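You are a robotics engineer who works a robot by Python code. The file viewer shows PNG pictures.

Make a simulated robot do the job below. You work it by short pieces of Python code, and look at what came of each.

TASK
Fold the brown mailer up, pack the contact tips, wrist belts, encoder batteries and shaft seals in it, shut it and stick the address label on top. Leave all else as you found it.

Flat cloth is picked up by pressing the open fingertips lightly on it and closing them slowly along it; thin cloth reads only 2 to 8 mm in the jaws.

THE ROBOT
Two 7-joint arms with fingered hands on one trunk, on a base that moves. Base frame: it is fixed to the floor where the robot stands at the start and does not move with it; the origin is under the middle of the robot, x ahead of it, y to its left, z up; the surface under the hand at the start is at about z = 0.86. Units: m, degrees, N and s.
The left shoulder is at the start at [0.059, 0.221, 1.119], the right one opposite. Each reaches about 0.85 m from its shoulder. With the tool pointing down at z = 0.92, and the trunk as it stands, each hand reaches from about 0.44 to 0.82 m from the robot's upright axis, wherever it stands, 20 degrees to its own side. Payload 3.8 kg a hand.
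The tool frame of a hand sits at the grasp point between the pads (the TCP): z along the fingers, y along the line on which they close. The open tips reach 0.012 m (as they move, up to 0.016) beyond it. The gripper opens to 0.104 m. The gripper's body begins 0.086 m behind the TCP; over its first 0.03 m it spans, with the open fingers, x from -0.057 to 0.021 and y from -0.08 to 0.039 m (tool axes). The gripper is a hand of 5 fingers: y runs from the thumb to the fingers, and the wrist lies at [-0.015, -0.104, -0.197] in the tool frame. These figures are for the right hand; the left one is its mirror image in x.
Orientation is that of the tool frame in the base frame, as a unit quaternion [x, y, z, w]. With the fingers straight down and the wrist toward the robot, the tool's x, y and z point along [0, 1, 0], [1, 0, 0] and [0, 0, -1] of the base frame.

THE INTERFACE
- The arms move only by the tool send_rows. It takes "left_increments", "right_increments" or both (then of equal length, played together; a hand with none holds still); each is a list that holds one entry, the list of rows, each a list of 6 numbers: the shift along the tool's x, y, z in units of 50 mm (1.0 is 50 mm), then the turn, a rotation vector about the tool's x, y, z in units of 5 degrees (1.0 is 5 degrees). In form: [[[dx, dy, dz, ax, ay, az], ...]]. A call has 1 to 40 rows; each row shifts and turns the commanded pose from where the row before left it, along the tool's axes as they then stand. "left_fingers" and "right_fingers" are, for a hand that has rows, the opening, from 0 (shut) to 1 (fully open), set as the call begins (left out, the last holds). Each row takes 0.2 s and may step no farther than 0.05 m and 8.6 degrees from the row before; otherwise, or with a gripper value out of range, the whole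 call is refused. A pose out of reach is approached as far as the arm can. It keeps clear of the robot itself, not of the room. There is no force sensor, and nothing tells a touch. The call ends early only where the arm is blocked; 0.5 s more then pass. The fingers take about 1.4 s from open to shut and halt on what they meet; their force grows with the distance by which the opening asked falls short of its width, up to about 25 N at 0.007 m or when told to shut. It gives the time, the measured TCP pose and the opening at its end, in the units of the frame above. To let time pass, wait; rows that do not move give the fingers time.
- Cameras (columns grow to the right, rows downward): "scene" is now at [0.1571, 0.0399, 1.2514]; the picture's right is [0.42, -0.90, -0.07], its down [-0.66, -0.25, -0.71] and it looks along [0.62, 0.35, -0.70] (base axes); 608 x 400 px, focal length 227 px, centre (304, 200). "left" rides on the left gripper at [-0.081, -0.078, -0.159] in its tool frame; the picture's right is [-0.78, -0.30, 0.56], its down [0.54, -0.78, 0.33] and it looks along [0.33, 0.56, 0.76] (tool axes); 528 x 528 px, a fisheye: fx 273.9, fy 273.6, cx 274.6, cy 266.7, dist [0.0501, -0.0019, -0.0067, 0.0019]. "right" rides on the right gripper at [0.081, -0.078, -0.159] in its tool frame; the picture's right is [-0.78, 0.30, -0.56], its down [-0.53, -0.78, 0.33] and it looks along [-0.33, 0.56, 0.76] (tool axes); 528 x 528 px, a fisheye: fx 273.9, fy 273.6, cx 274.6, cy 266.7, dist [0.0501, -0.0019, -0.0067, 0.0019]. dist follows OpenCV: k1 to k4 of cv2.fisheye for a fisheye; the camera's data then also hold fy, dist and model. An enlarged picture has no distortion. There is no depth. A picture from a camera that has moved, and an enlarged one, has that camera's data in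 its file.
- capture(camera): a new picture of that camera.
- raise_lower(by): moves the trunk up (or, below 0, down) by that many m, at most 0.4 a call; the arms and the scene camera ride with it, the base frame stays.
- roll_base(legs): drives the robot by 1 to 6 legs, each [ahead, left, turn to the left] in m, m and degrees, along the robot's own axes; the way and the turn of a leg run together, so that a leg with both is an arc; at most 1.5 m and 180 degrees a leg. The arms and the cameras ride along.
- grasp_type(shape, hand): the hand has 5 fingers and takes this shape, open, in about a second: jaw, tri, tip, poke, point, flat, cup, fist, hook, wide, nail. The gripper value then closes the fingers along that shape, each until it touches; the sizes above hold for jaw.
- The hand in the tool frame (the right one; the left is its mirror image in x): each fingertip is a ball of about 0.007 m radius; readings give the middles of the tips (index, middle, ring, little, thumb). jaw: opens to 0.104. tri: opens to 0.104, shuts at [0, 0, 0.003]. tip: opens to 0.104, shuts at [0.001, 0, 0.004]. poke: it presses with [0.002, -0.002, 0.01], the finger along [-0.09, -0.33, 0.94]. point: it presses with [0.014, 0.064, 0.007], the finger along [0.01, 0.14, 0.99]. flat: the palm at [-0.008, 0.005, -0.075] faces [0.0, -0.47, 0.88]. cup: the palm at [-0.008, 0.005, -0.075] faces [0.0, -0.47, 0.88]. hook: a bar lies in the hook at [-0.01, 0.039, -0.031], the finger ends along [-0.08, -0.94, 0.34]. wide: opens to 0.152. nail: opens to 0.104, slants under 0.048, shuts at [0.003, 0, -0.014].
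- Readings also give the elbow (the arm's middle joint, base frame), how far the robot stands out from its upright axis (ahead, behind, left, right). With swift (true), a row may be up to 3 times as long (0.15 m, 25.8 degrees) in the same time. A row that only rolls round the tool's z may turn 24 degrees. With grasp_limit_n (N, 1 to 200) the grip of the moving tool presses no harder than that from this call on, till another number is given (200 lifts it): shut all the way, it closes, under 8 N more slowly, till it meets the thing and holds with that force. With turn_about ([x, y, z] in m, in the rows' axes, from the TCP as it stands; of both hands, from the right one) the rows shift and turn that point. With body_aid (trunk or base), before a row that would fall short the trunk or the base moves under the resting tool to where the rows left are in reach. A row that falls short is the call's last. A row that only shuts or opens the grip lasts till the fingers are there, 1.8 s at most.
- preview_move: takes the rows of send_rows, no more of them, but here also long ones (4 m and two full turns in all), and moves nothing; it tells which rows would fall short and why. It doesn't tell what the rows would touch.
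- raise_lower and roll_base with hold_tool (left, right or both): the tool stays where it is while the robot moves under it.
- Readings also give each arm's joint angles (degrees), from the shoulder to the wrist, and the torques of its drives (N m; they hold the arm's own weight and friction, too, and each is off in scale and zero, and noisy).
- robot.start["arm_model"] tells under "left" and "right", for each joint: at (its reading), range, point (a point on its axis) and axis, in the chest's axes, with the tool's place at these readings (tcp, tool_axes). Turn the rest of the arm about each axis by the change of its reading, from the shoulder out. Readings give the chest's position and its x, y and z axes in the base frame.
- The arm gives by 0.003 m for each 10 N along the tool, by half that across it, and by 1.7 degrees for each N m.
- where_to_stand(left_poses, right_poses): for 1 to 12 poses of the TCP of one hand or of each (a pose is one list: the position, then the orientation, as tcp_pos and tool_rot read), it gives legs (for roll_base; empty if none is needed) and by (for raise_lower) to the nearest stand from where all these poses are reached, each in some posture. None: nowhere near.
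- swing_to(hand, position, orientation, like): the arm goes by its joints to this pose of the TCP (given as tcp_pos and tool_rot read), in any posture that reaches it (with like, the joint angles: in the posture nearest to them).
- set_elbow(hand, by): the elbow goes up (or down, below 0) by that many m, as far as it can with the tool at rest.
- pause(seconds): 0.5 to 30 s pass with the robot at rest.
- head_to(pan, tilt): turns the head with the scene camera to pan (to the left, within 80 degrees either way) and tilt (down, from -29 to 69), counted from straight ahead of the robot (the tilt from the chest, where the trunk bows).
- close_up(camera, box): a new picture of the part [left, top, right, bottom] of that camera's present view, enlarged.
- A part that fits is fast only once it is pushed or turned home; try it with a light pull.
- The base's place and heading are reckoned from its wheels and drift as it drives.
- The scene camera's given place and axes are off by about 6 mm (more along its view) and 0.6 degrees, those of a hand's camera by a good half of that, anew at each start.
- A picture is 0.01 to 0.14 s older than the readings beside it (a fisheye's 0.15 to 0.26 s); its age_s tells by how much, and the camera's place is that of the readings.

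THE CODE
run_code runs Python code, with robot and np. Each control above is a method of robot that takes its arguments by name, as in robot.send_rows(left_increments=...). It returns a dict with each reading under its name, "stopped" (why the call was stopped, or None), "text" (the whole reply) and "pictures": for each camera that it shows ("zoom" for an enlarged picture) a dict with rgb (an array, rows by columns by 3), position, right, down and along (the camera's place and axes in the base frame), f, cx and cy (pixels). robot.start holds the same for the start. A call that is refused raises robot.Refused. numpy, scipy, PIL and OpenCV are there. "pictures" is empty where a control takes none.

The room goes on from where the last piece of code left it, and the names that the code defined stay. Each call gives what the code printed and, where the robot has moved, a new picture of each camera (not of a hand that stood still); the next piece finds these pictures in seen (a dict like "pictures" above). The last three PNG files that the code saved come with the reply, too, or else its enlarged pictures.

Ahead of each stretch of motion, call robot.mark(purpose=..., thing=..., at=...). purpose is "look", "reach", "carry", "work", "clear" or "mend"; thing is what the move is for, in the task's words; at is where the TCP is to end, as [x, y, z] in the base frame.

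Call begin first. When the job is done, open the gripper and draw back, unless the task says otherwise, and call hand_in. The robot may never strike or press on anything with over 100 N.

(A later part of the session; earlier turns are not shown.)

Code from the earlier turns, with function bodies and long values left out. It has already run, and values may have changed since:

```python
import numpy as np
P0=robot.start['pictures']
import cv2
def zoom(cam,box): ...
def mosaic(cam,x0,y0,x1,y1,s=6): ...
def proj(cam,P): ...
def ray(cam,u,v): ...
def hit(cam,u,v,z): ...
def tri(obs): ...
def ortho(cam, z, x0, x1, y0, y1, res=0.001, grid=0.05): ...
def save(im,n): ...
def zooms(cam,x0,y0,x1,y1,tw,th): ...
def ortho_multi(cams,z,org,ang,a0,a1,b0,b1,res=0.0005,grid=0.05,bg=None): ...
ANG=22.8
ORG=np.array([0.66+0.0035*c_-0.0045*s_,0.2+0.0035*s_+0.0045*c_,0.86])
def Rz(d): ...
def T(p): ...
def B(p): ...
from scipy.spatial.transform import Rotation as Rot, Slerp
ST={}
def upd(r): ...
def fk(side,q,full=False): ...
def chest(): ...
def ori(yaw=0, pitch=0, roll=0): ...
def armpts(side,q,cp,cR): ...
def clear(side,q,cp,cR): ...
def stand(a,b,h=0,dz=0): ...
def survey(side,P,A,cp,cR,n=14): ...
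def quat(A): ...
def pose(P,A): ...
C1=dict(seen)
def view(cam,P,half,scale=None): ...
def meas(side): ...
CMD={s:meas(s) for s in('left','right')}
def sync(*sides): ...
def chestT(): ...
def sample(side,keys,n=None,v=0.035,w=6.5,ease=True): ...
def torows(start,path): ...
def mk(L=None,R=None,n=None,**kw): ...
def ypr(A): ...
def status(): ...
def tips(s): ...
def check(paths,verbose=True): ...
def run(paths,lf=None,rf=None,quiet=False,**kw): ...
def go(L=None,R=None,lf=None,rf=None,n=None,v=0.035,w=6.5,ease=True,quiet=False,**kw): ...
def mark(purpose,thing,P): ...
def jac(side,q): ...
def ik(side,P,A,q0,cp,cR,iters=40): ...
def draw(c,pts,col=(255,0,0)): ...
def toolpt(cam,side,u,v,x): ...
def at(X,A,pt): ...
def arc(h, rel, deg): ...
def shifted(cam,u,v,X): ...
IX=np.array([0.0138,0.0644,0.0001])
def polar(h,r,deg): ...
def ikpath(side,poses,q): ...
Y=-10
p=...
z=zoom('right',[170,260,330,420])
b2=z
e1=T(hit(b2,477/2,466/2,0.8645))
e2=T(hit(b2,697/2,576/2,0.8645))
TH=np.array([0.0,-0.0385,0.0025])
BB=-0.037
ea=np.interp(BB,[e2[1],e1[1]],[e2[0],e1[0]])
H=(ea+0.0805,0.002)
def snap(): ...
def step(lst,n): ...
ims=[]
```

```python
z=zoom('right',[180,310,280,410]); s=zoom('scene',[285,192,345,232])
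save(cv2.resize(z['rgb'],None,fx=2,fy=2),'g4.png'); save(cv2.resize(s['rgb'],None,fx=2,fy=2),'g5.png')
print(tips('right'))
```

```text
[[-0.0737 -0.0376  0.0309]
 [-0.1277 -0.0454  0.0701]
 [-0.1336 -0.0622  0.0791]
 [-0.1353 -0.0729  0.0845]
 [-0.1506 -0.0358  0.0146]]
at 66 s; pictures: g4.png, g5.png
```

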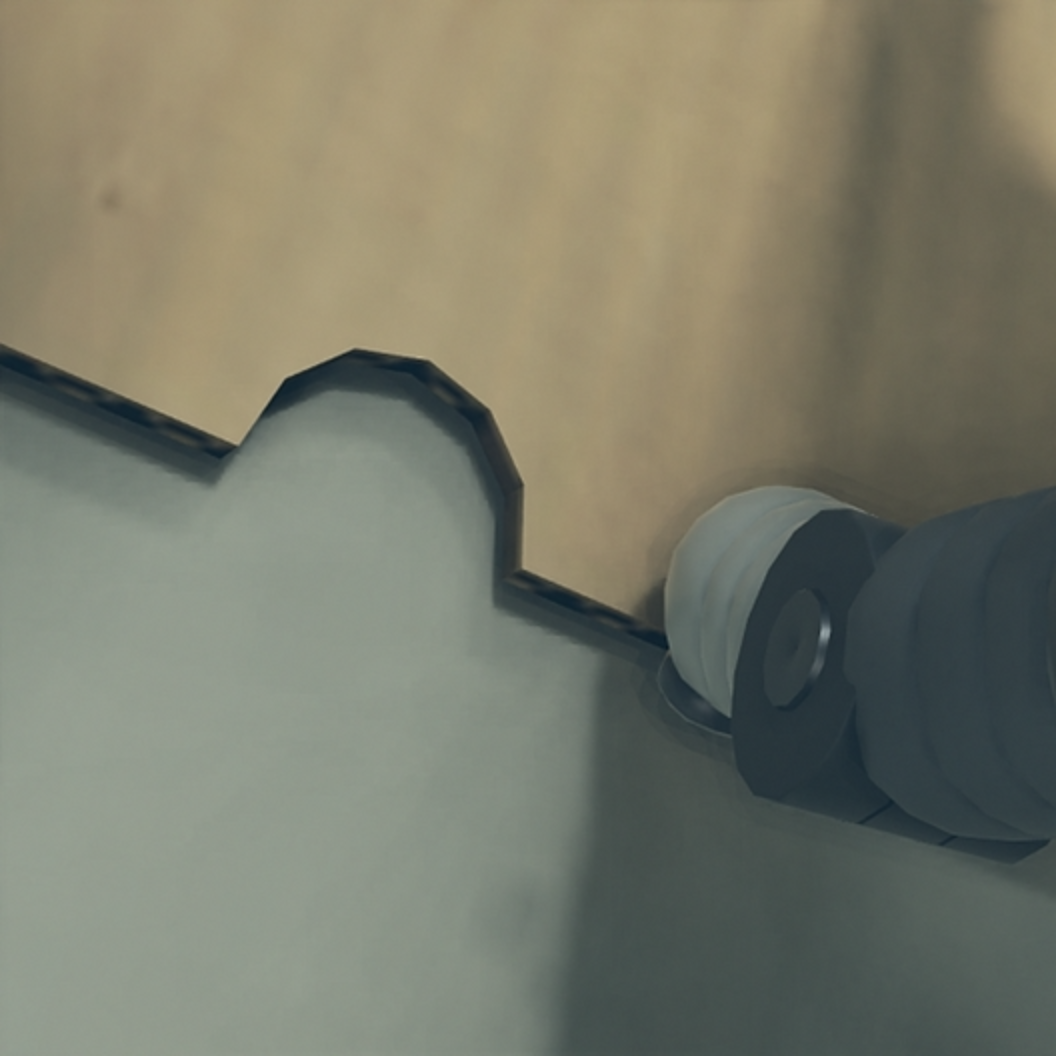

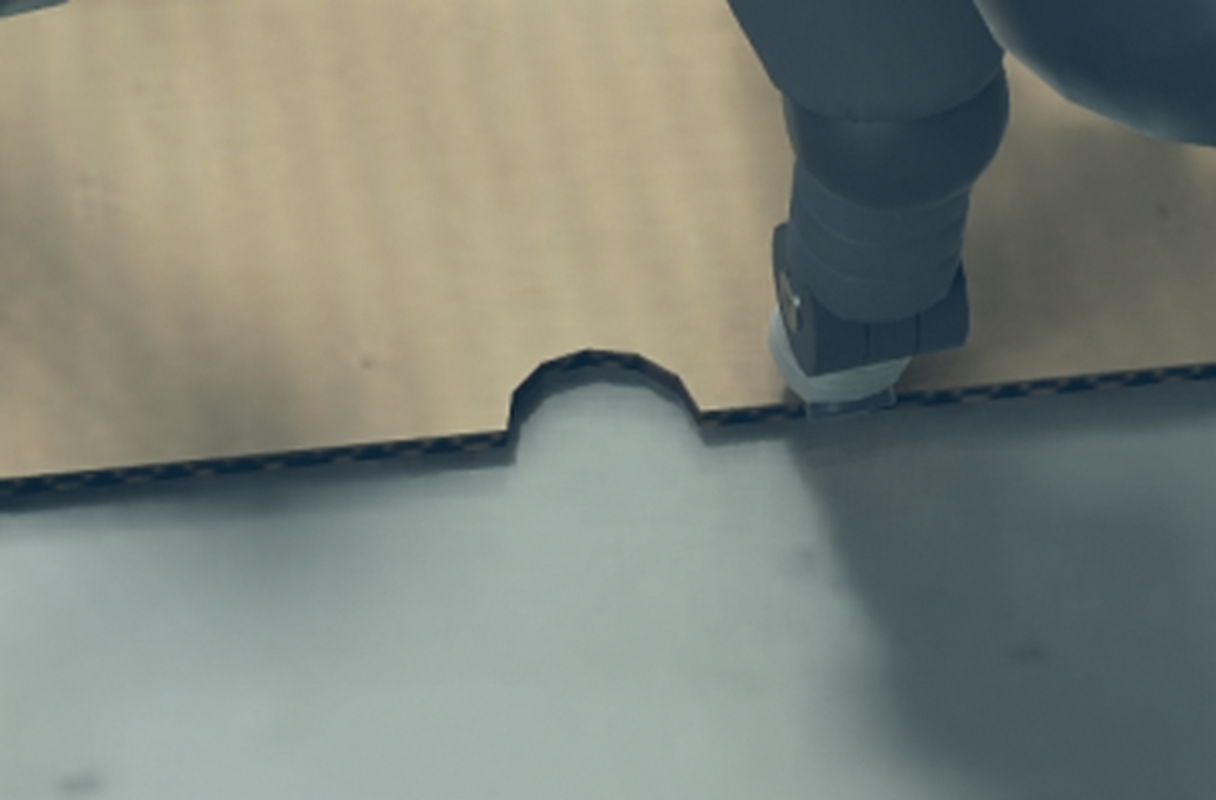

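```python
mark('mend','front wall of the brown mailer',[-0.27,0.02,0.03])
p=mk(R=[([-0.135,-0.034,0.045],ori(0,11)),([-0.22,0.0,0.055],ori(0,4)),([-0.275,0.018,0.045],ori(0,0))],n=7); check(p); r=run(p,quiet=True)
r=upd(robot.grasp_type(shape='flat',hand='right')); status()
print(ST['right_fingertips'],ST['right_finger_gap']); print(tips('right'))
z=zoom('right',[170,120,370,320]); save(cv2.resize(draw(z,tips('right')),None,fx=2,fy=2),'pt4.png'); b2=z
ZR=zooms('right',10,20,370,370,130,130)
save(ortho_multi(ZR,0.8635,ORG,ANG,-0.2,0.15,-0.25,0.25,res=0.0004),'g6.png')
```

```text
right rows 7 board,zmin,err,aerr [0.123 0.072 0.    0.019] q end [ 133.   32. -118.  141. -117.   74.  -66.]
arm-arm 0.056
['every row is in reach', 'right fingertips at the last pose, as now bent (base frame): [[0.437, 0.13, 0.901], [0.401, 0.106, 0.952], [0.404, 0.09, 0.961], [0.407, 0.079, 0.967], [0.364, 0.1, 0.902]]']
left jaw p [0.0263 0.0562 0.0134] ypr [-44.8   1.    0.1] err mm [-0.7 -1.8  5.9] deg 1.1 gap 0.0967 q [72.5, 10.8, -48.2, 61.1, 54.2, -66.7, -10.1] elb [-0.316  0.313  0.144]
right flat p [-0.2751  0.0171  0.0462] ypr [-0.1  0.2 -0.1] err mm [-0.1 -0.9  1.2] deg 0.3 gap 0.096 q [130.0, 31.6, -118.0, 140.9, -119.1, 75.3, -66.0] elb [-0.357 -0.294  0.384]
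[[0.0116, 0.0922, -0.0202], [-0.0115, 0.0999, -0.0136], [-0.0321, 0.0898, -0.0164], [-0.0554, 0.0681, -0.0283], [0.0466, 0.0528, -0.0459]] 0.096
[[-0.183   0.0286  0.0667]
 [-0.1753  0.0055  0.0602]
 [-0.1854 -0.0151  0.063 ]
 [-0.2072 -0.0383  0.0749]
 [-0.2225  0.0637  0.0922]]
at 71 s; pictures: scene, right, pt4.png, g6.png
```

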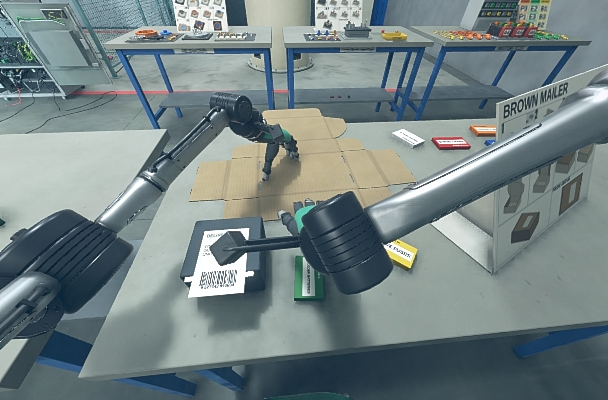

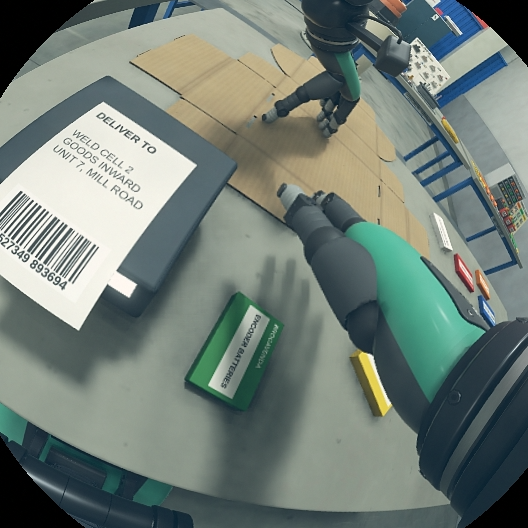

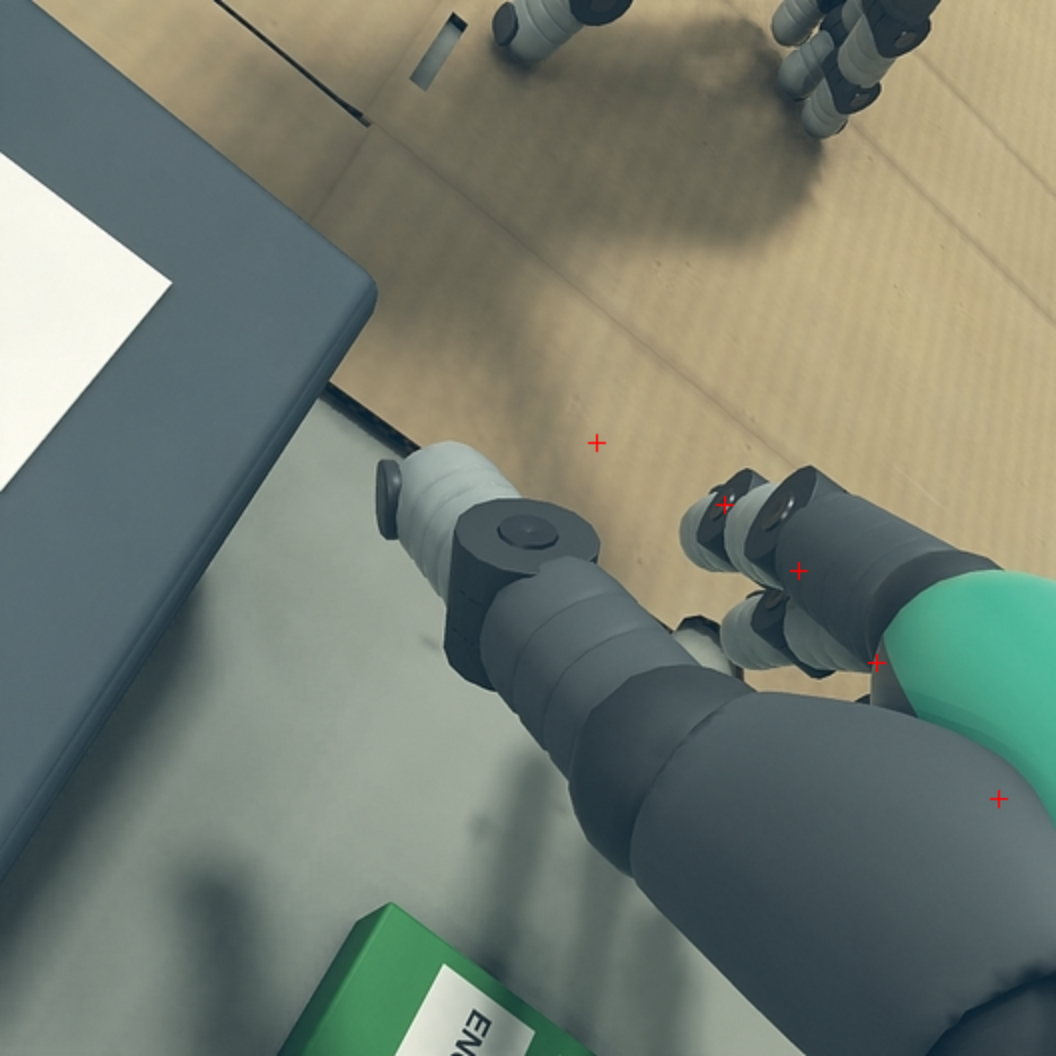

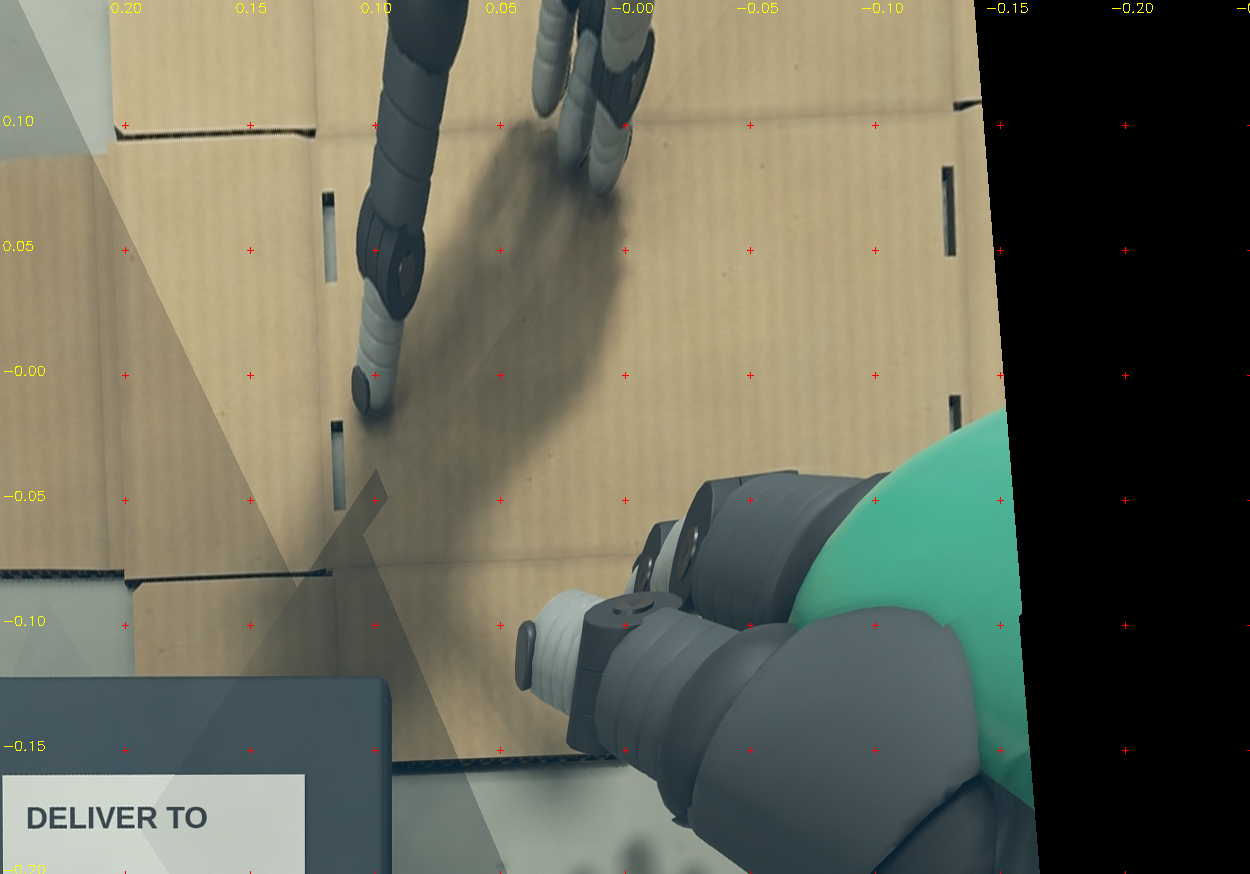

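```python
def tipsnow(side):
    r=robot.preview_move(**{side+'_increments':[[[0,0,0,0,0,0]]]})
    k=[k for k in r if 'fingertips' in k][0]; X=np.array([T(x) for x in r[k]]); P,A=CMD[side]
    return X,(X-P)@A
X,loc=tipsnow('right'); print(X); print(loc)
z=zoom('right',[240,150,370,280]); save(cv2.resize(draw(z,X),None,fx=2,fy=2),'pt5.png')
```

```text
[[-0.1792  0.0293  0.07  ]
 [-0.167   0.0068  0.066 ]
 [-0.1781 -0.0146  0.069 ]
 [-0.1995 -0.0371  0.082 ]
 [-0.2179  0.0585  0.092 ]]
[[ 0.0113  0.0958 -0.025 ]
 [-0.0112  0.108  -0.021 ]
 [-0.0326  0.0969 -0.024 ]
 [-0.0551  0.0755 -0.037 ]
 [ 0.0405  0.0571 -0.047 ]]
at 73 s; pictures: scene, pt5.png
```

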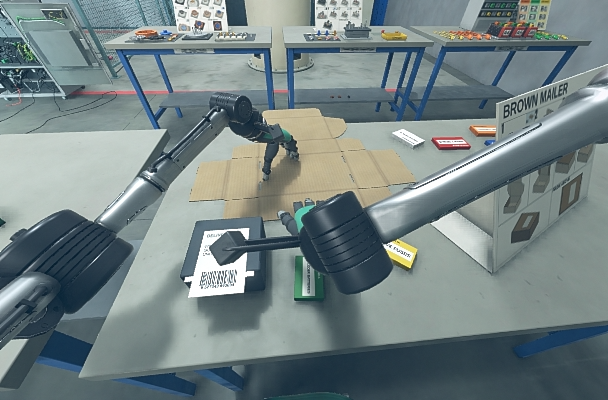

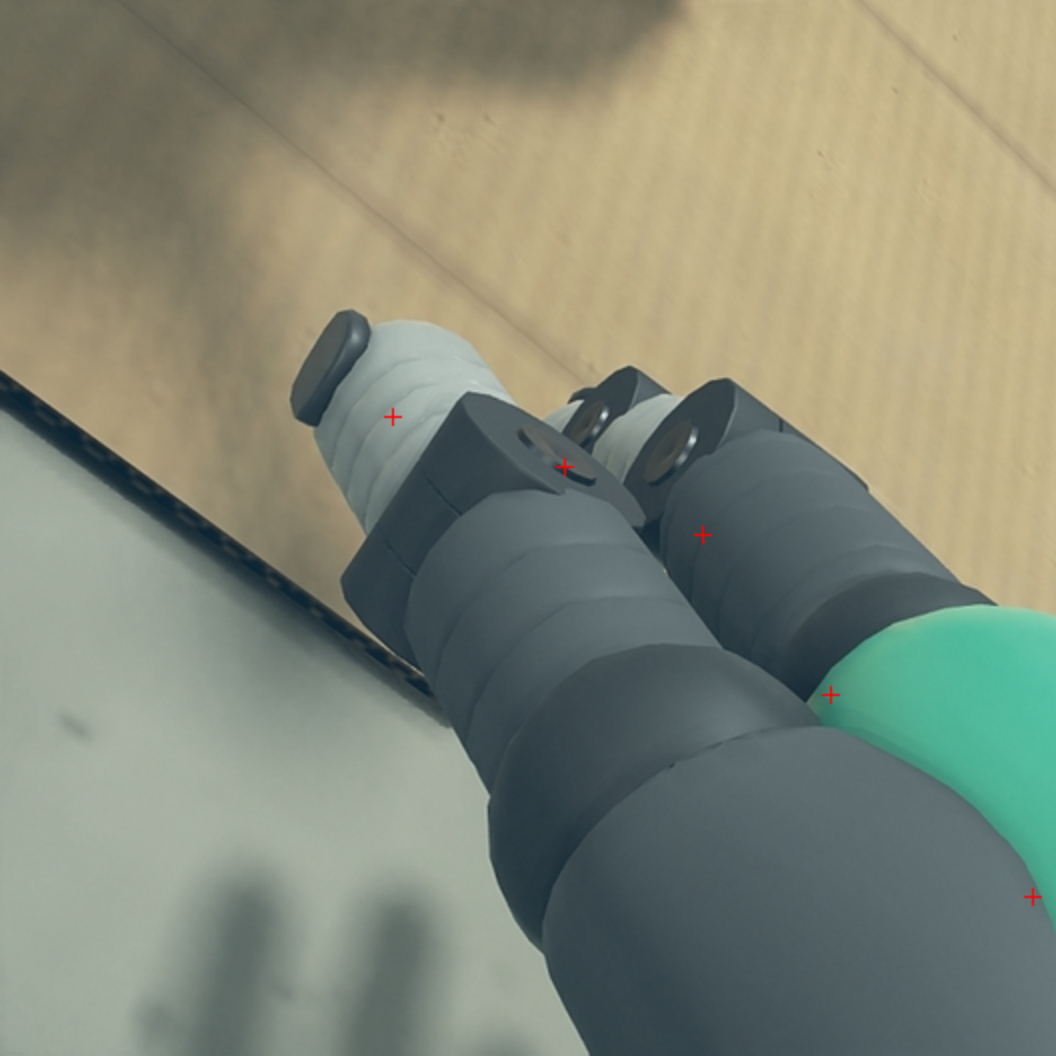

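```python
MF=np.array([-0.0112,0.108,-0.020]); BB=0.018; H=(-0.0725,0.002)
def snap():
    z=zoom('right',[230,150,350,270]); s=zoom('left',[420,300,528,408]); ims.append(z['rgb']); return z
def step(lst,n):
    keys=[at([polar(H,r_,th)[0],BB,polar(H,r_,th)[1]],ori(0,pt),MF) for th,r_,pt in lst]
    r=go(R=keys,n=n,quiet=True); p,A=meas('right'); t=tips('right')[1]
    print(lst[-1],np.round((p-CMD['right'][0])*1000,1),ST['right_fingertips'][1],'r,th',round(np.hypot(t[0]-H[0],t[2]-H[1]),4),np.degrees(np.arctan2(t[2]-H[1],H[0]-t[0])).round(1),ST['right_joint angles'],np.round((meas('left')[0]-CMD['left'][0])*1000,1)); snap()
mark('work','front wall of the brown mailer',[-0.26,0.029,0.0])
ims=[]
step([(10,0.095,4),(1.8,0.092,5),(1.9,0.080,5)],7)
step([(6,0.079,5),(10,0.0785,6)],2)
save(np.hstack(ims),'steps5.png')
```

```text
(1.9, 0.08, 5) [-0.1  0.  -1.2] [-0.0107, 0.1064, -0.0205] r,th 0.0821 2.1 [120.1, 22.9, -126.7, 135.9, -138.1, 77.2, -54.7] [-0.9  0.5  4.6]
(10, 0.0785, 6) [ 0.4 -0.7 -0.9] [-0.0107, 0.1064, -0.0189] r,th 0.0793 8.4 [122.0, 23.2, -125.7, 136.5, -136.4, 77.3, -55.3] [ 1.3 -1.8  3.5]
at 76 s; pictures: scene, right, steps5.png
```

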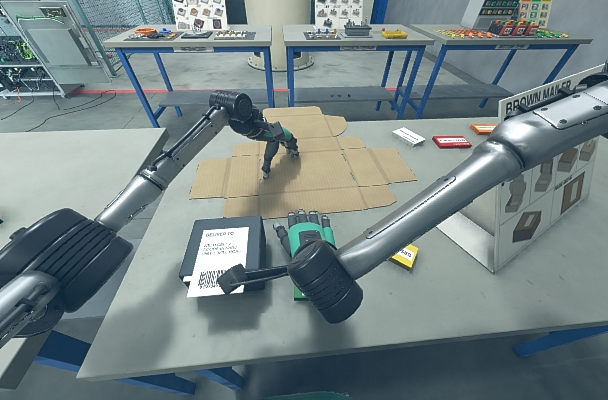

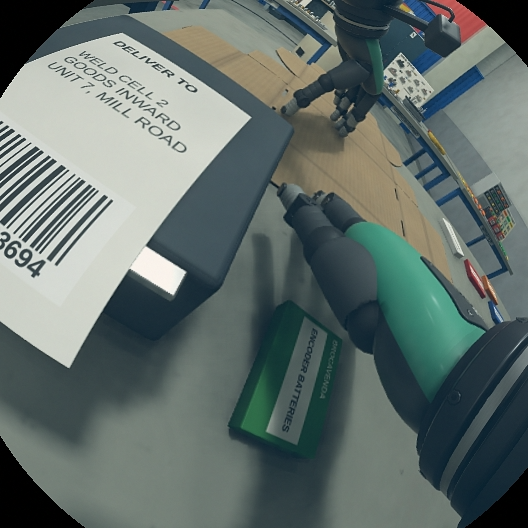

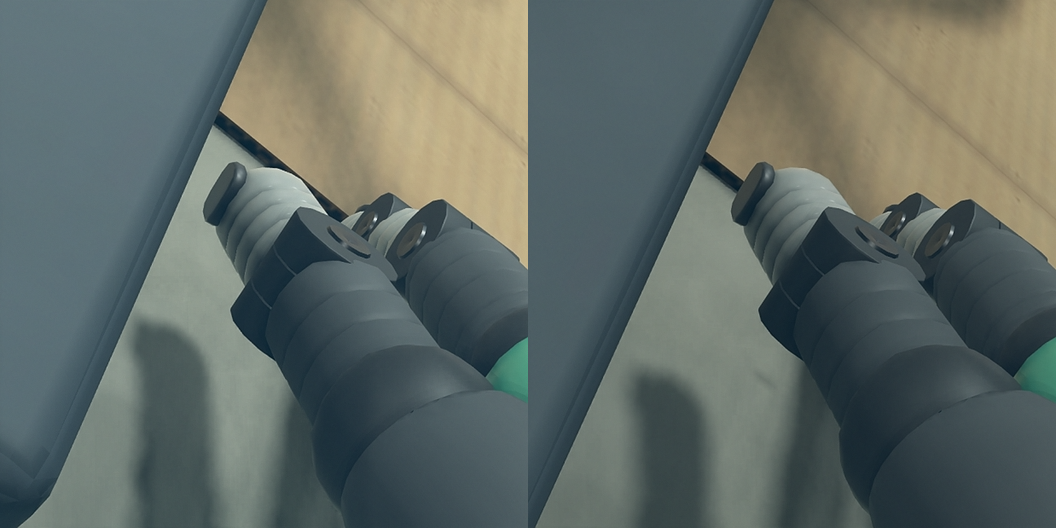

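```python
z=zoom('right',[230,150,350,270]); 
for zz in (0.863,0.865): print(T(hit(z,180,153,zz)),T(hit(z,212,180,zz)))
s=zoom('scene',[270,190,345,240]); save(cv2.resize(draw(s,tips('right')),None,fx=2,fy=2),'g7.png')
z=zoom('left',[420,280,528,400]); save(cv2.resize(draw(z,tips('right')),None,fx=2,fy=2),'g8.png')
ZL=zooms('left',200,60,400+10,430,128,128)
save(ortho_multi(ZL,0.863,ORG,ANG,-0.2,0.15,-0.25,0.25,res=0.0004),'g9.png')
print(tips('left'),ST['left_finger_gap'],ST['chest position'])
```

```text
[-0.1521  0.0767  0.003 ] [-0.1523  0.0682  0.003 ]
[-0.1551  0.0772  0.005 ] [-0.1553  0.0688  0.005 ]
200 414 542 is not a number from 0 to 528
318 414 542 is not a number from 0 to 528
[[ 0.0671  0.0101  0.0092]
 [ 0.0796  0.0202  0.0092]
 [ 0.0907  0.034   0.0117]
 [ 0.0989  0.0466  0.0308]
 [-0.0134  0.0984  0.0098]] 0.0936 [0.0608, 0.021, 1.1271]
at 80 s; pictures: g7.png, g8.png, g9.png
```

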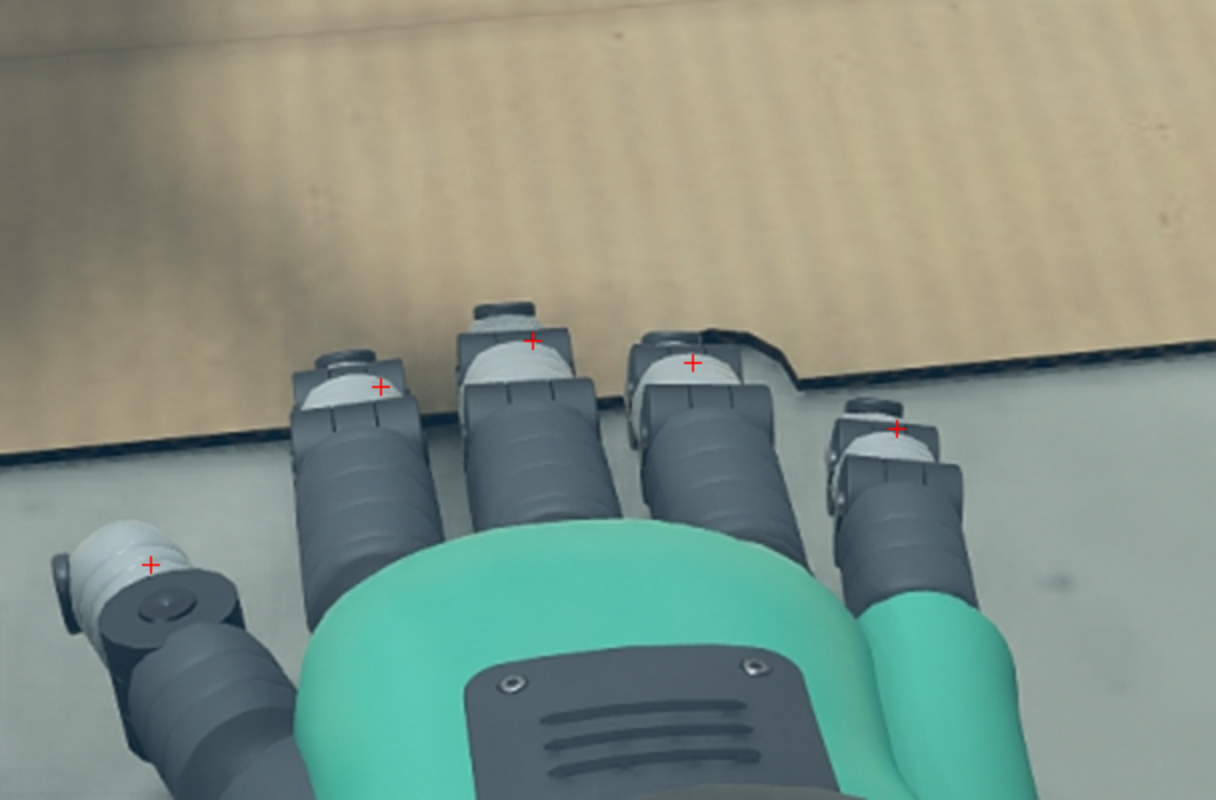

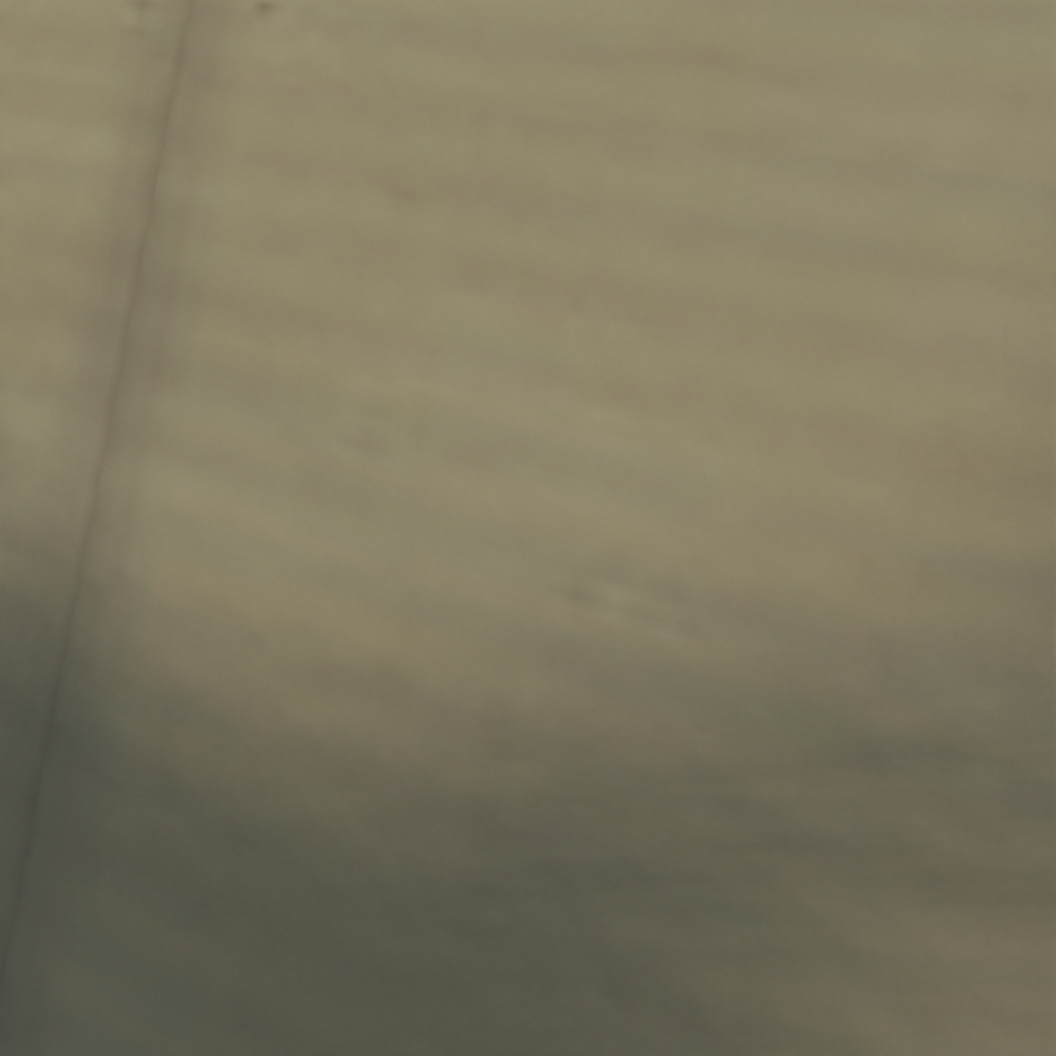

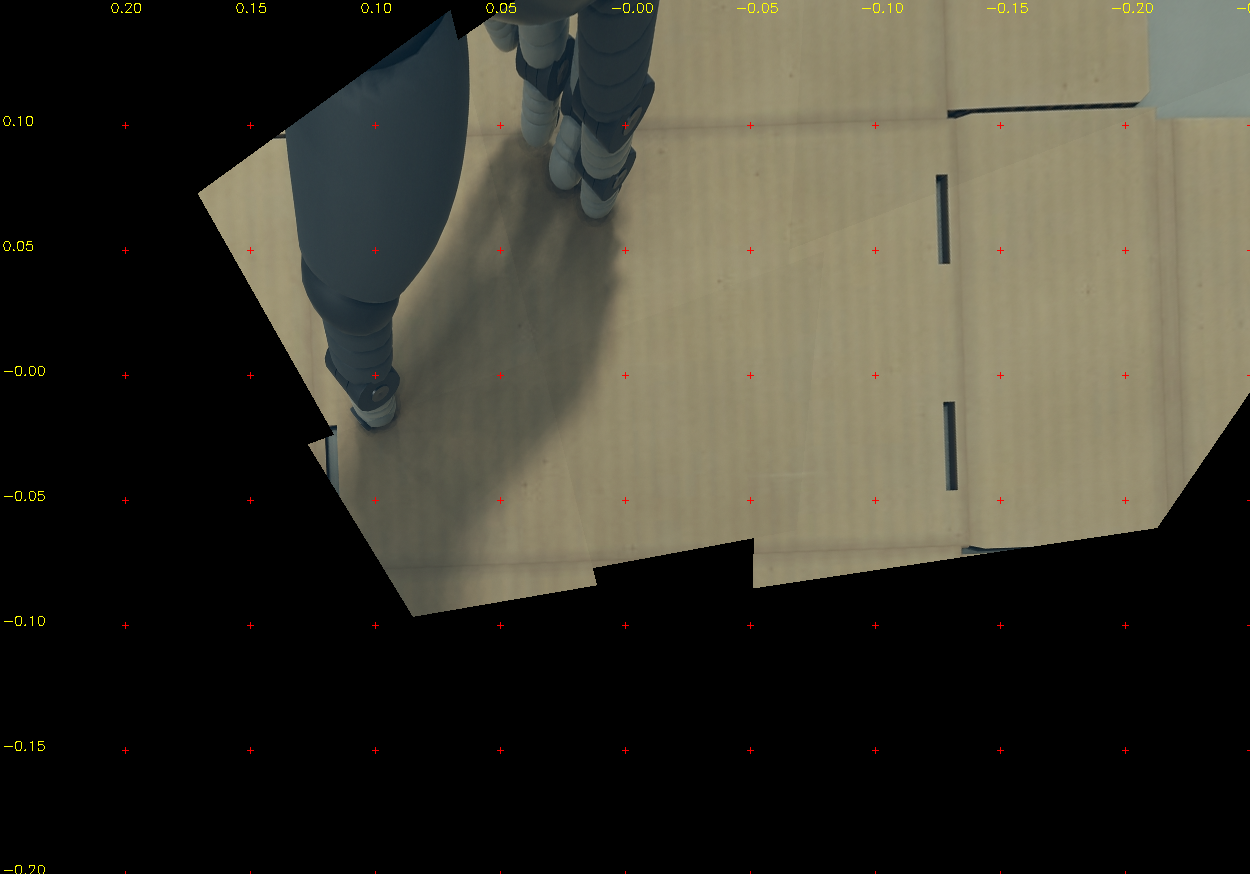

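```python
mark('mend','front wall of the brown mailer',[-0.26,0.029,0.0])
H=(-0.0715,0.002)
def snap():
    s=zoom('scene',[280,192,340,232]); ims.append(s['rgb']); return s
ims=[]
keys=[at([a_,BB,z_],ori(0,5),MF) for a_,z_ in((-0.160,0.015),(-0.164,0.006),(-0.161,0.003),(-0.152,0.003))]
r=go(L=[(CMD['left'][0]+[0,0,-0.0015],None)],R=keys,n=5); print(tips('right')[1],ST['right_fingertips'][1]); snap()
r=go(R=[at([-0.145,BB,0.003],ori(0,5),MF)],n=2); print(tips('right')[1],ST['right_fingertips'][1]); snap()
step([(5,0.0725,5),(8,0.0715,6)],2)
save(np.vstack(ims),'steps6.png')
```

```text
left jaw p [0.0274 0.056  0.0134] ypr [-44.8   1.    0.2] err mm [ 0.4 -2.   7.4] deg 1.0 gap 0.0929 q [73.0, 10.7, -48.0, 61.5, 54.0, -67.3, -9.7] elb [-0.317  0.312  0.143]
right flat p [-0.2591  0.0306 -0.0248] ypr [-0.2  5.5 -0. ] err mm [-1.3  1.4  1.5] deg 0.6 gap 0.096 q [122.1, 22.0, -126.8, 136.3, -136.6, 76.6, -53.9] elb [-0.322 -0.252  0.346]
[-0.1542  0.0205  0.0064] [-0.0098, 0.1075, -0.0209]
left jaw p [0.027  0.0564 0.0135] ypr [-44.8   1.    0.1] err mm [-0.  -1.6  7.5] deg 1.1 gap 0.0928 q [73.0, 10.8, -48.0, 61.6, 53.9, -67.2, -9.7] elb [-0.313  0.312  0.143]
right flat p [-0.2529  0.0308 -0.0236] ypr [-0.2  6.6  0. ] err mm [-2.   1.6  2.7] deg 1.6 gap 0.096 q [122.3, 22.0, -127.0, 135.6, -137.3, 76.6, -54.0] elb [-0.322 -0.252  0.346]
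[-0.1517  0.0192  0.0071] [-0.0113, 0.1041, -0.0188]
(8, 0.0715, 6) [ 0.5 -0.4  0.4] [-0.0115, 0.105, -0.0179] r,th 0.0737 6.6 [123.0, 22.7, -126.6, 135.4, -136.1, 75.8, -55.3] [ 1.3 -1.   5.7]
at 84 s; pictures: scene, right, steps6.png
```

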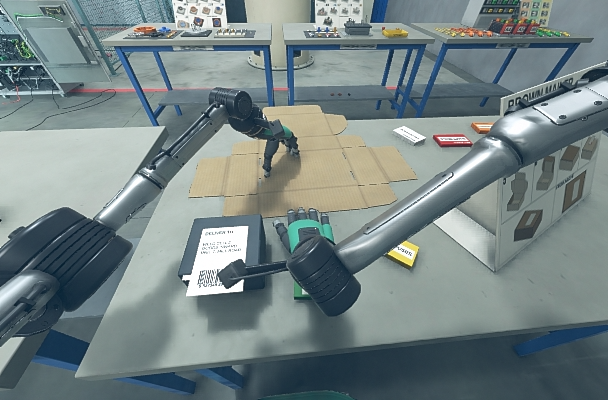

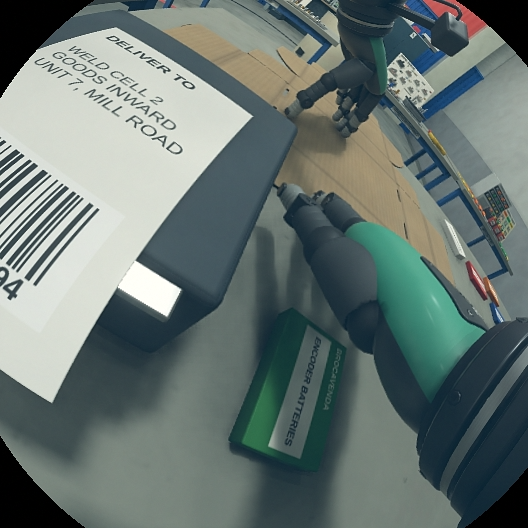

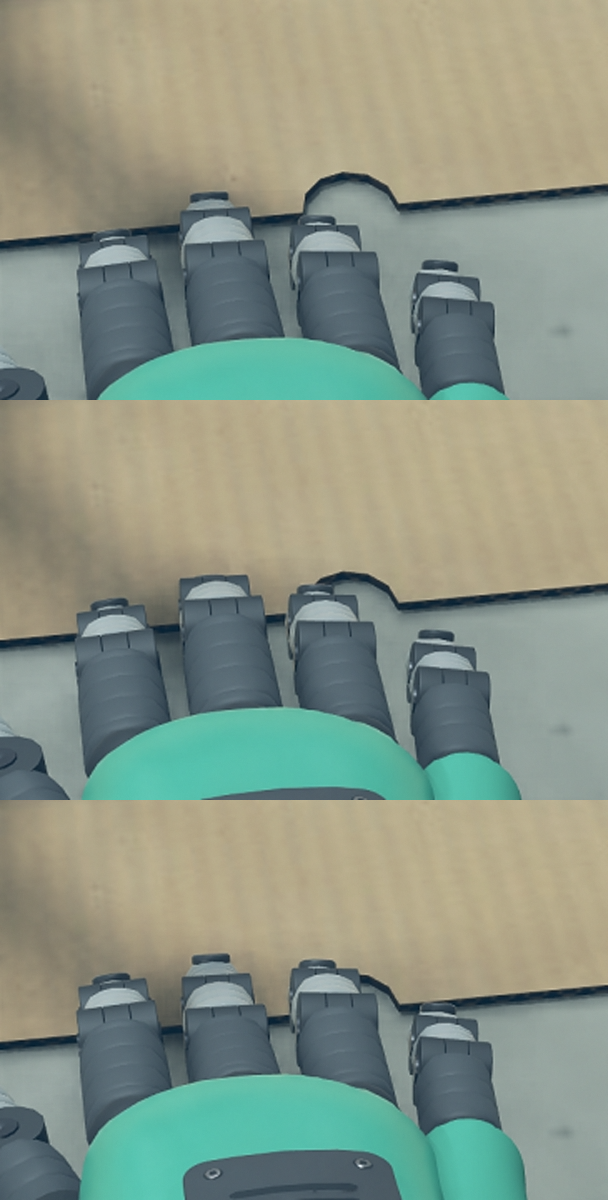

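```python
SC=seen['scene']
save(ortho_multi([P0['left'],C1['left']],0.86,ORG,ANG,-0.55,0.45,0.15,1.0,res=0.001),'n1.png')
save(ortho_multi([SC],0.86,ORG,ANG,-0.55,0.45,-0.7,1.0,res=0.001),'n2.png')
```

```text
at 84 s; pictures: n1.png, n2.png
```

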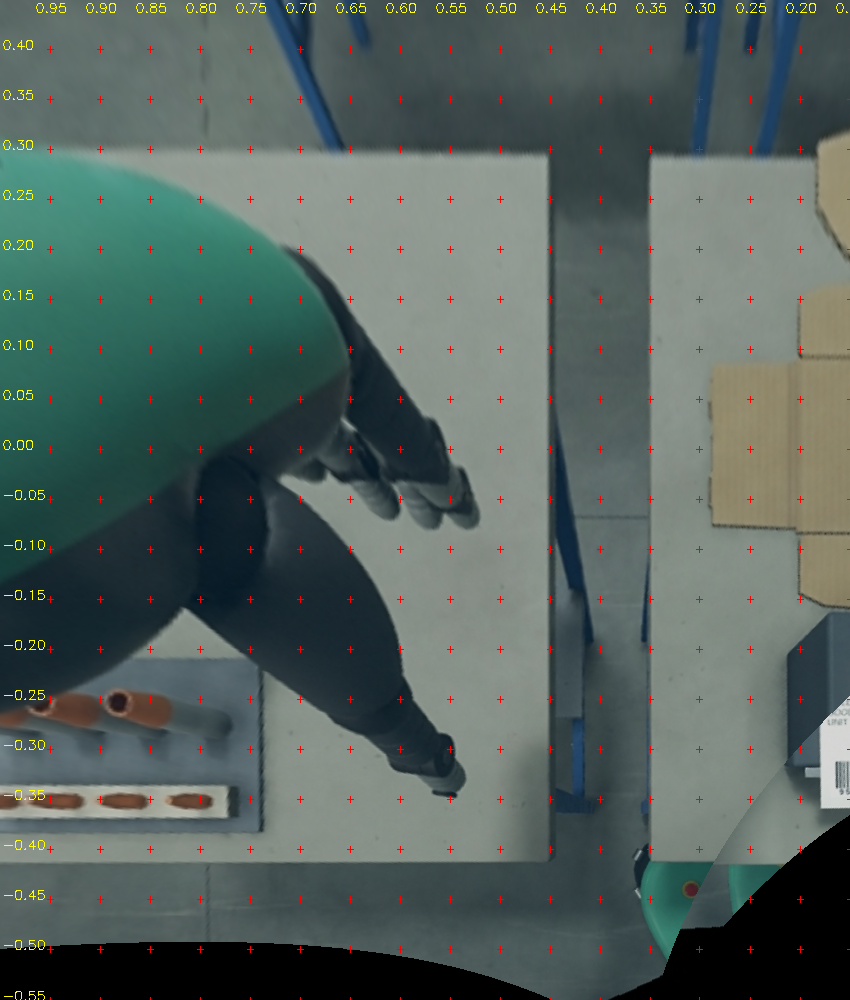

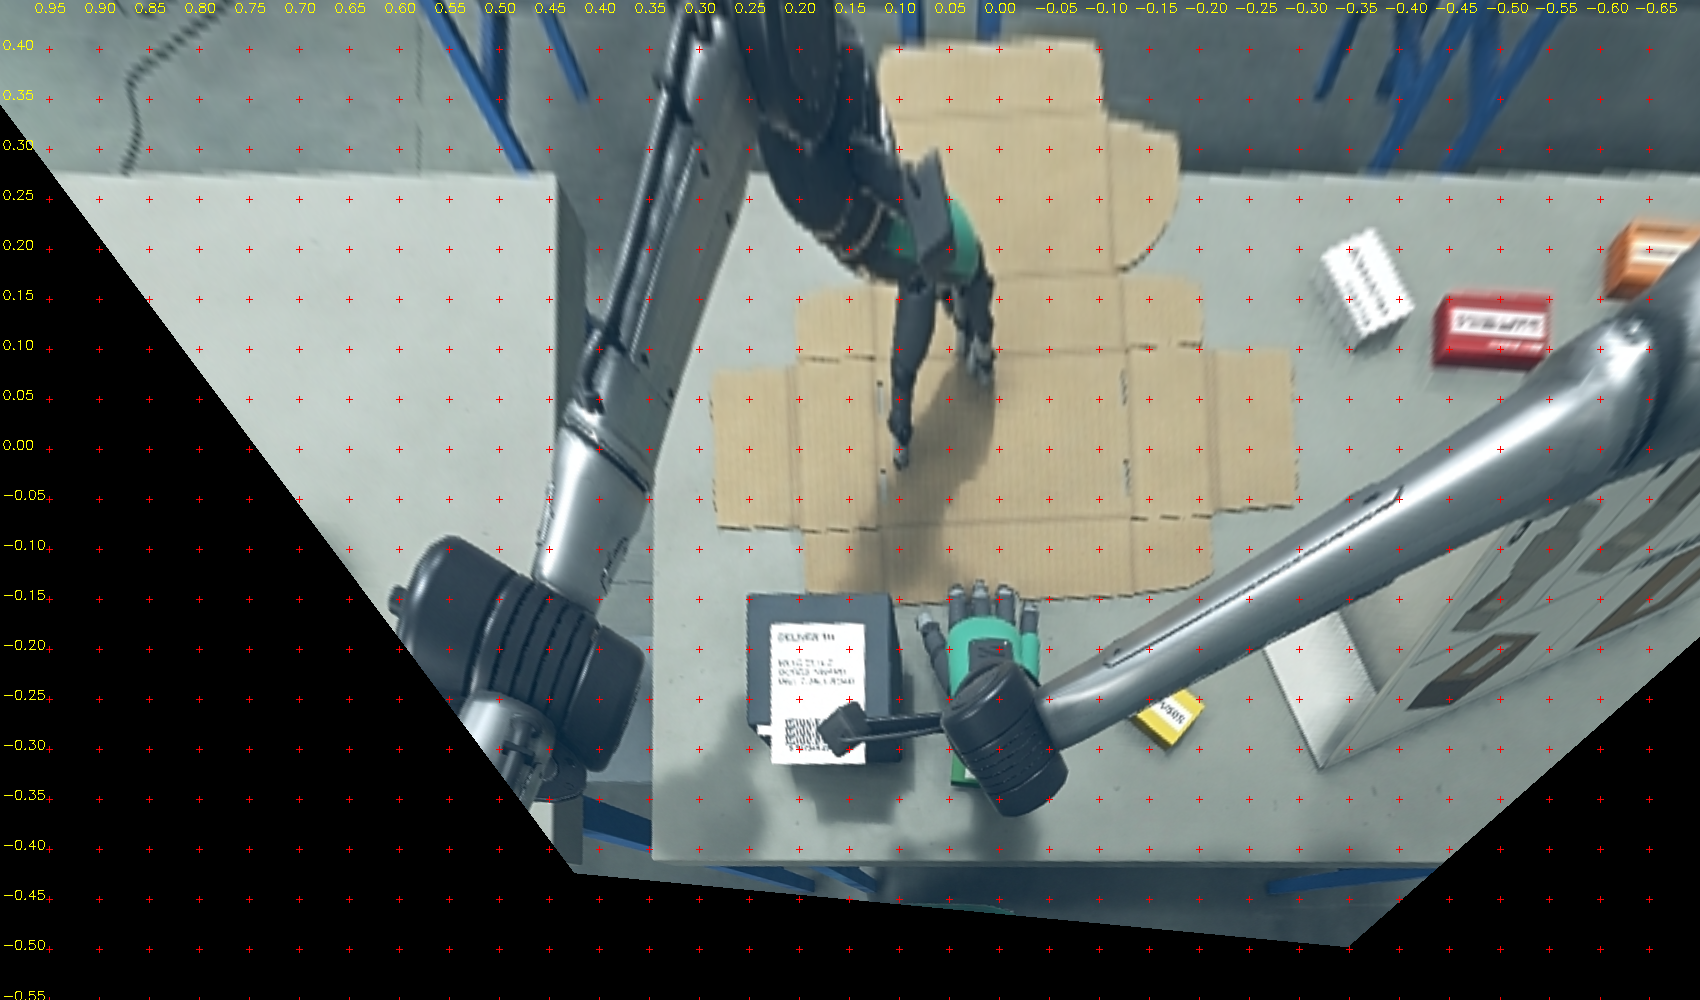

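```python
def G(p0,p1,P,A,t=1.0):
    # move pose (P,A) with the blank from p0=(a,b,yaw) towards p1
    q=np.array(p0)+(np.array(p1)-np.array(p0))*t
    R=Rz(q[2]-p0[2]); return R@(np.array(P)-[p0[0],p0[1],0])+[q[0],q[1],0],R@A
BX=(0.012,-0.0055,2.0); BX1=(0.008,0.138,-20)
PL,AL=CMD['left']; PL=PL.copy(); PL[2]=0.0095
Lk=[(PL,AL)]+[G(BX,BX1,PL,AL,t) for t in (0.33,0.66,1)]
mark('mend','brown mailer',Lk[-1][0])
p0=mk(L=[Lk[0]],R=[(CMD['right'][0]+[-0.01,-0.01,0.045],ori(0,0))],n=3)
sv=dict(CMD); 
for s in p0: CMD[s]=p0[s][-1]
p1=mk(L=Lk[1:],R=[([-0.22,-0.02,0.09],ori(8,0)),([-0.14,-0.04,0.11],ori(15,0))],n=12)
CMD.update(sv)
p={s:p0[s]+p1[s] for s in p0}; check(p)
```

```text
left rows 15 board,zmin,err,aerr [0.307 0.042 0.    0.003] q end [ 80.  16. -40.  39.  74. -78. -56.]
right rows 15 board,zmin,err,aerr [0.126 0.03  0.    0.014] q end [ 137.   46. -121.  120. -103.   54. -117.]
arm-arm 0.1
['every row is in reach', 'left fingertips at the last pose, as now bent (base frame): [[0.667, 0.354, 0.867], [0.679, 0.366, 0.866], [0.691, 0.378, 0.869], [0.7, 0.391, 0.889], [0.589, 0.437, 0.868]]', 'right fingertips at the last pose, as now bent (base frame): [[0.617, 0.182, 0.995], [0.637, 0.169, 0.987], [0.645, 0.148, 0.994], [0.642, 0.117, 1.007], [0.568, 0.182, 1.017]]']
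at 84 s; pictures: scene
```

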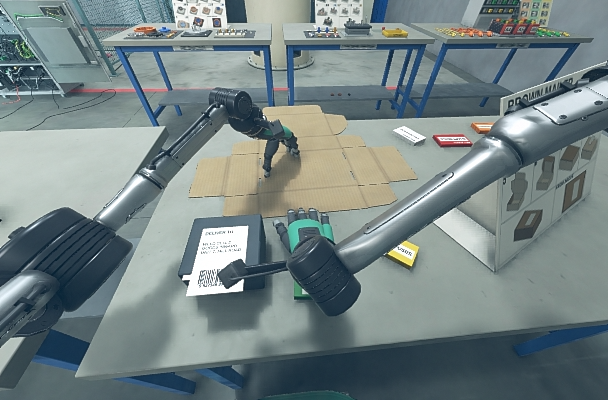

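```python
r=run(p)
r=upd(robot.grasp_type(shape='jaw',hand='right'))
# mailer model (blank frame: x to the lid, y left, z up; top face z=0)
Wd,Dp,Hh=0.126,0.085,0.0797
def RT(axis,deg,o):
    M=np.eye(4); R=Rot.from_rotvec(np.array(axis,float)*np.radians(deg)).as_matrix(); M[:3,:3]=R; M[:3,3]=np.array(o)-R@np.array(o,float); return M
def model(pose,**g):
    G_=lambda k:g.get(k,0)
    M0=np.eye(4); M0[:3,:3]=Rz(pose[2]); M0[:3,3]=[pose[0],pose[1],0.003]
    out={}
    def add(n,M,pts): 
        X=np.array([[x,y,0,1] for x,y in pts]); out[n]=(X@M.T)[:,:3]
    add('base',M0,[(-Dp,-Wd),(-Dp,Wd),(Dp,Wd),(Dp,-Wd)])
    Mf=M0@RT([0,1,0],G_('f'),[-Dp,0,0]); add('f',Mf,[(-Dp,-Wd),(-Dp,Wd),(-Dp-Hh,Wd),(-Dp-Hh,0.011),(-Dp-Hh+0.011,0),(-Dp-Hh,-0.011),(-Dp-Hh,-Wd)])
    Mb=M0@RT([0,-1,0],G_('b'),[Dp,0,0]); add('b',Mb,[(Dp,-Wd),(Dp,Wd),(Dp+Hh,Wd),(Dp+Hh,-Wd)])
    L0=Dp+Hh; L1=L0+0.1665; Lw=0.1183
    Ml=Mb@RT([0,-1,0],G_('lid'),[L0,0,0]); add('lid',Ml,[(L0,-Lw),(L0,Lw),(L1,Lw),(L1,-Lw)])
    Mt=Ml@RT([0,-1,0],G_('t'),[L1,0,0]); add('t',Mt,[(L1,-0.113),(L1,0.113),(L1+0.055,0.113),(L1+0.069,0.107),(L1+0.0745,0.092),(L1+0.0745,-0.092),(L1+0.069,-0.107),(L1+0.055,-0.113)])
    for s,n in((1,'L'),(-1,'R')):
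        for a0 in(-0.0625,0.028): add('slot%s%d'%(n,a0>0),M0,[(a0,s*0.1205),(a0+0.0345,s*0.1205),(a0+0.0345,s*0.1255),(a0,s*0.1255)])
        for sg,Mw,w in((-1,Mf,'f'),(1,Mb,'b')):
            add('e'+w+n,Mw@RT([s,0,0],G_('e'+w+n),[0,s*Wd,0]),[(sg*(Dp+0.003),s*Wd),(sg*(Dp+0.003),s*0.203),(sg*(Dp+0.006),s*0.206),(sg*(Dp+0.062),s*0.206),(sg*(Dp+0.074),s*0.181),(sg*(Dp+0.078),s*Wd)])
        Mo=M0@RT([s,0,0],G_('o'+n),[0,s*0.128,0]); add('o'+n,Mo,[(-0.086,s*0.128),(-0.086,s*0.210),(0.086,s*0.210),(0.086,s*0.128)])
        Ms=Mo@RT([s,0,0],G_('s'+n),[0,s*0.210,0]); Mi=Ms@RT([s,0,0],G_('i'+n),[0,s*0.2165,0])
        add('i'+n,Mi,[(-0.082,s*0.2165),(-0.079,s*0.295),(0.079,s*0.295),(0.082,s*0.2165)])
        add('d'+n,Ml@RT([s,0,0],G_('d'+n),[0,s*Lw,0]),[(L0+0.002,s*Lw),(L0+0.007,s*0.136),(L0+0.02,s*0.153),(L0+0.043,s*0.172),(L0+0.072,s*0.189),(L0+0.135,s*0.189),(L0+0.159,s*Lw)])
    return out
def overlay(cam,mdl,sc=2,col=(255,0,0),only=None):
    im=cv2.resize(cam['rgb'],None,fx=sc,fy=sc,interpolation=cv2.INTER_CUBIC)
    for n,X in mdl.items():
        if only and n not in only: continue
        Y=np.vstack([X,X[:1]]); pts=np.vstack([np.linspace(Y[i],Y[i+1],8) for i in range(len(X))])
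        uv=proj(cam,B(pts))
        if (uv<-5000).any(): continue
        cv2.polylines(im,[np.clip(uv*sc,-5000,5000).astype(np.int32)],False,col,1,cv2.LINE_AA)
    return im
CNT=[0]
def show(*ims):
    for im in ims: CNT[0]+=1; save(im,'v%03d.png'%CNT[0])
def cap(c): return robot.capture(camera=c)['pictures'][c]
BX=BX1
show(overlay(zoom('scene',[90,80,400,284]),model(BX)),overlay(cap('left'),model(BX)),overlay(cap('right'),model(BX)))
```

```text
left jaw p [0.0449 0.1881 0.0131] ypr [-67.    0.9   0. ] err mm [-0.8 -3.2  3.6] deg 0.9 gap 0.1011 q [78.2, 15.6, -38.9, 40.4, 73.4, -77.5, -56.4] elb [-0.309  0.34   0.18 ]
right flat p [-0.1411 -0.0409  0.1088] ypr [14.9 -0.2 -0.2] err mm [-1.1 -0.9 -1.2] deg 0.3 gap 0.096 q [134.8, 46.9, -120.1, 120.1, -104.7, 55.1, -116.6] elb [-0.405 -0.355  0.376]
at 91 s; pictures: scene, right, left, v001.png, v002.png, v003.png
```

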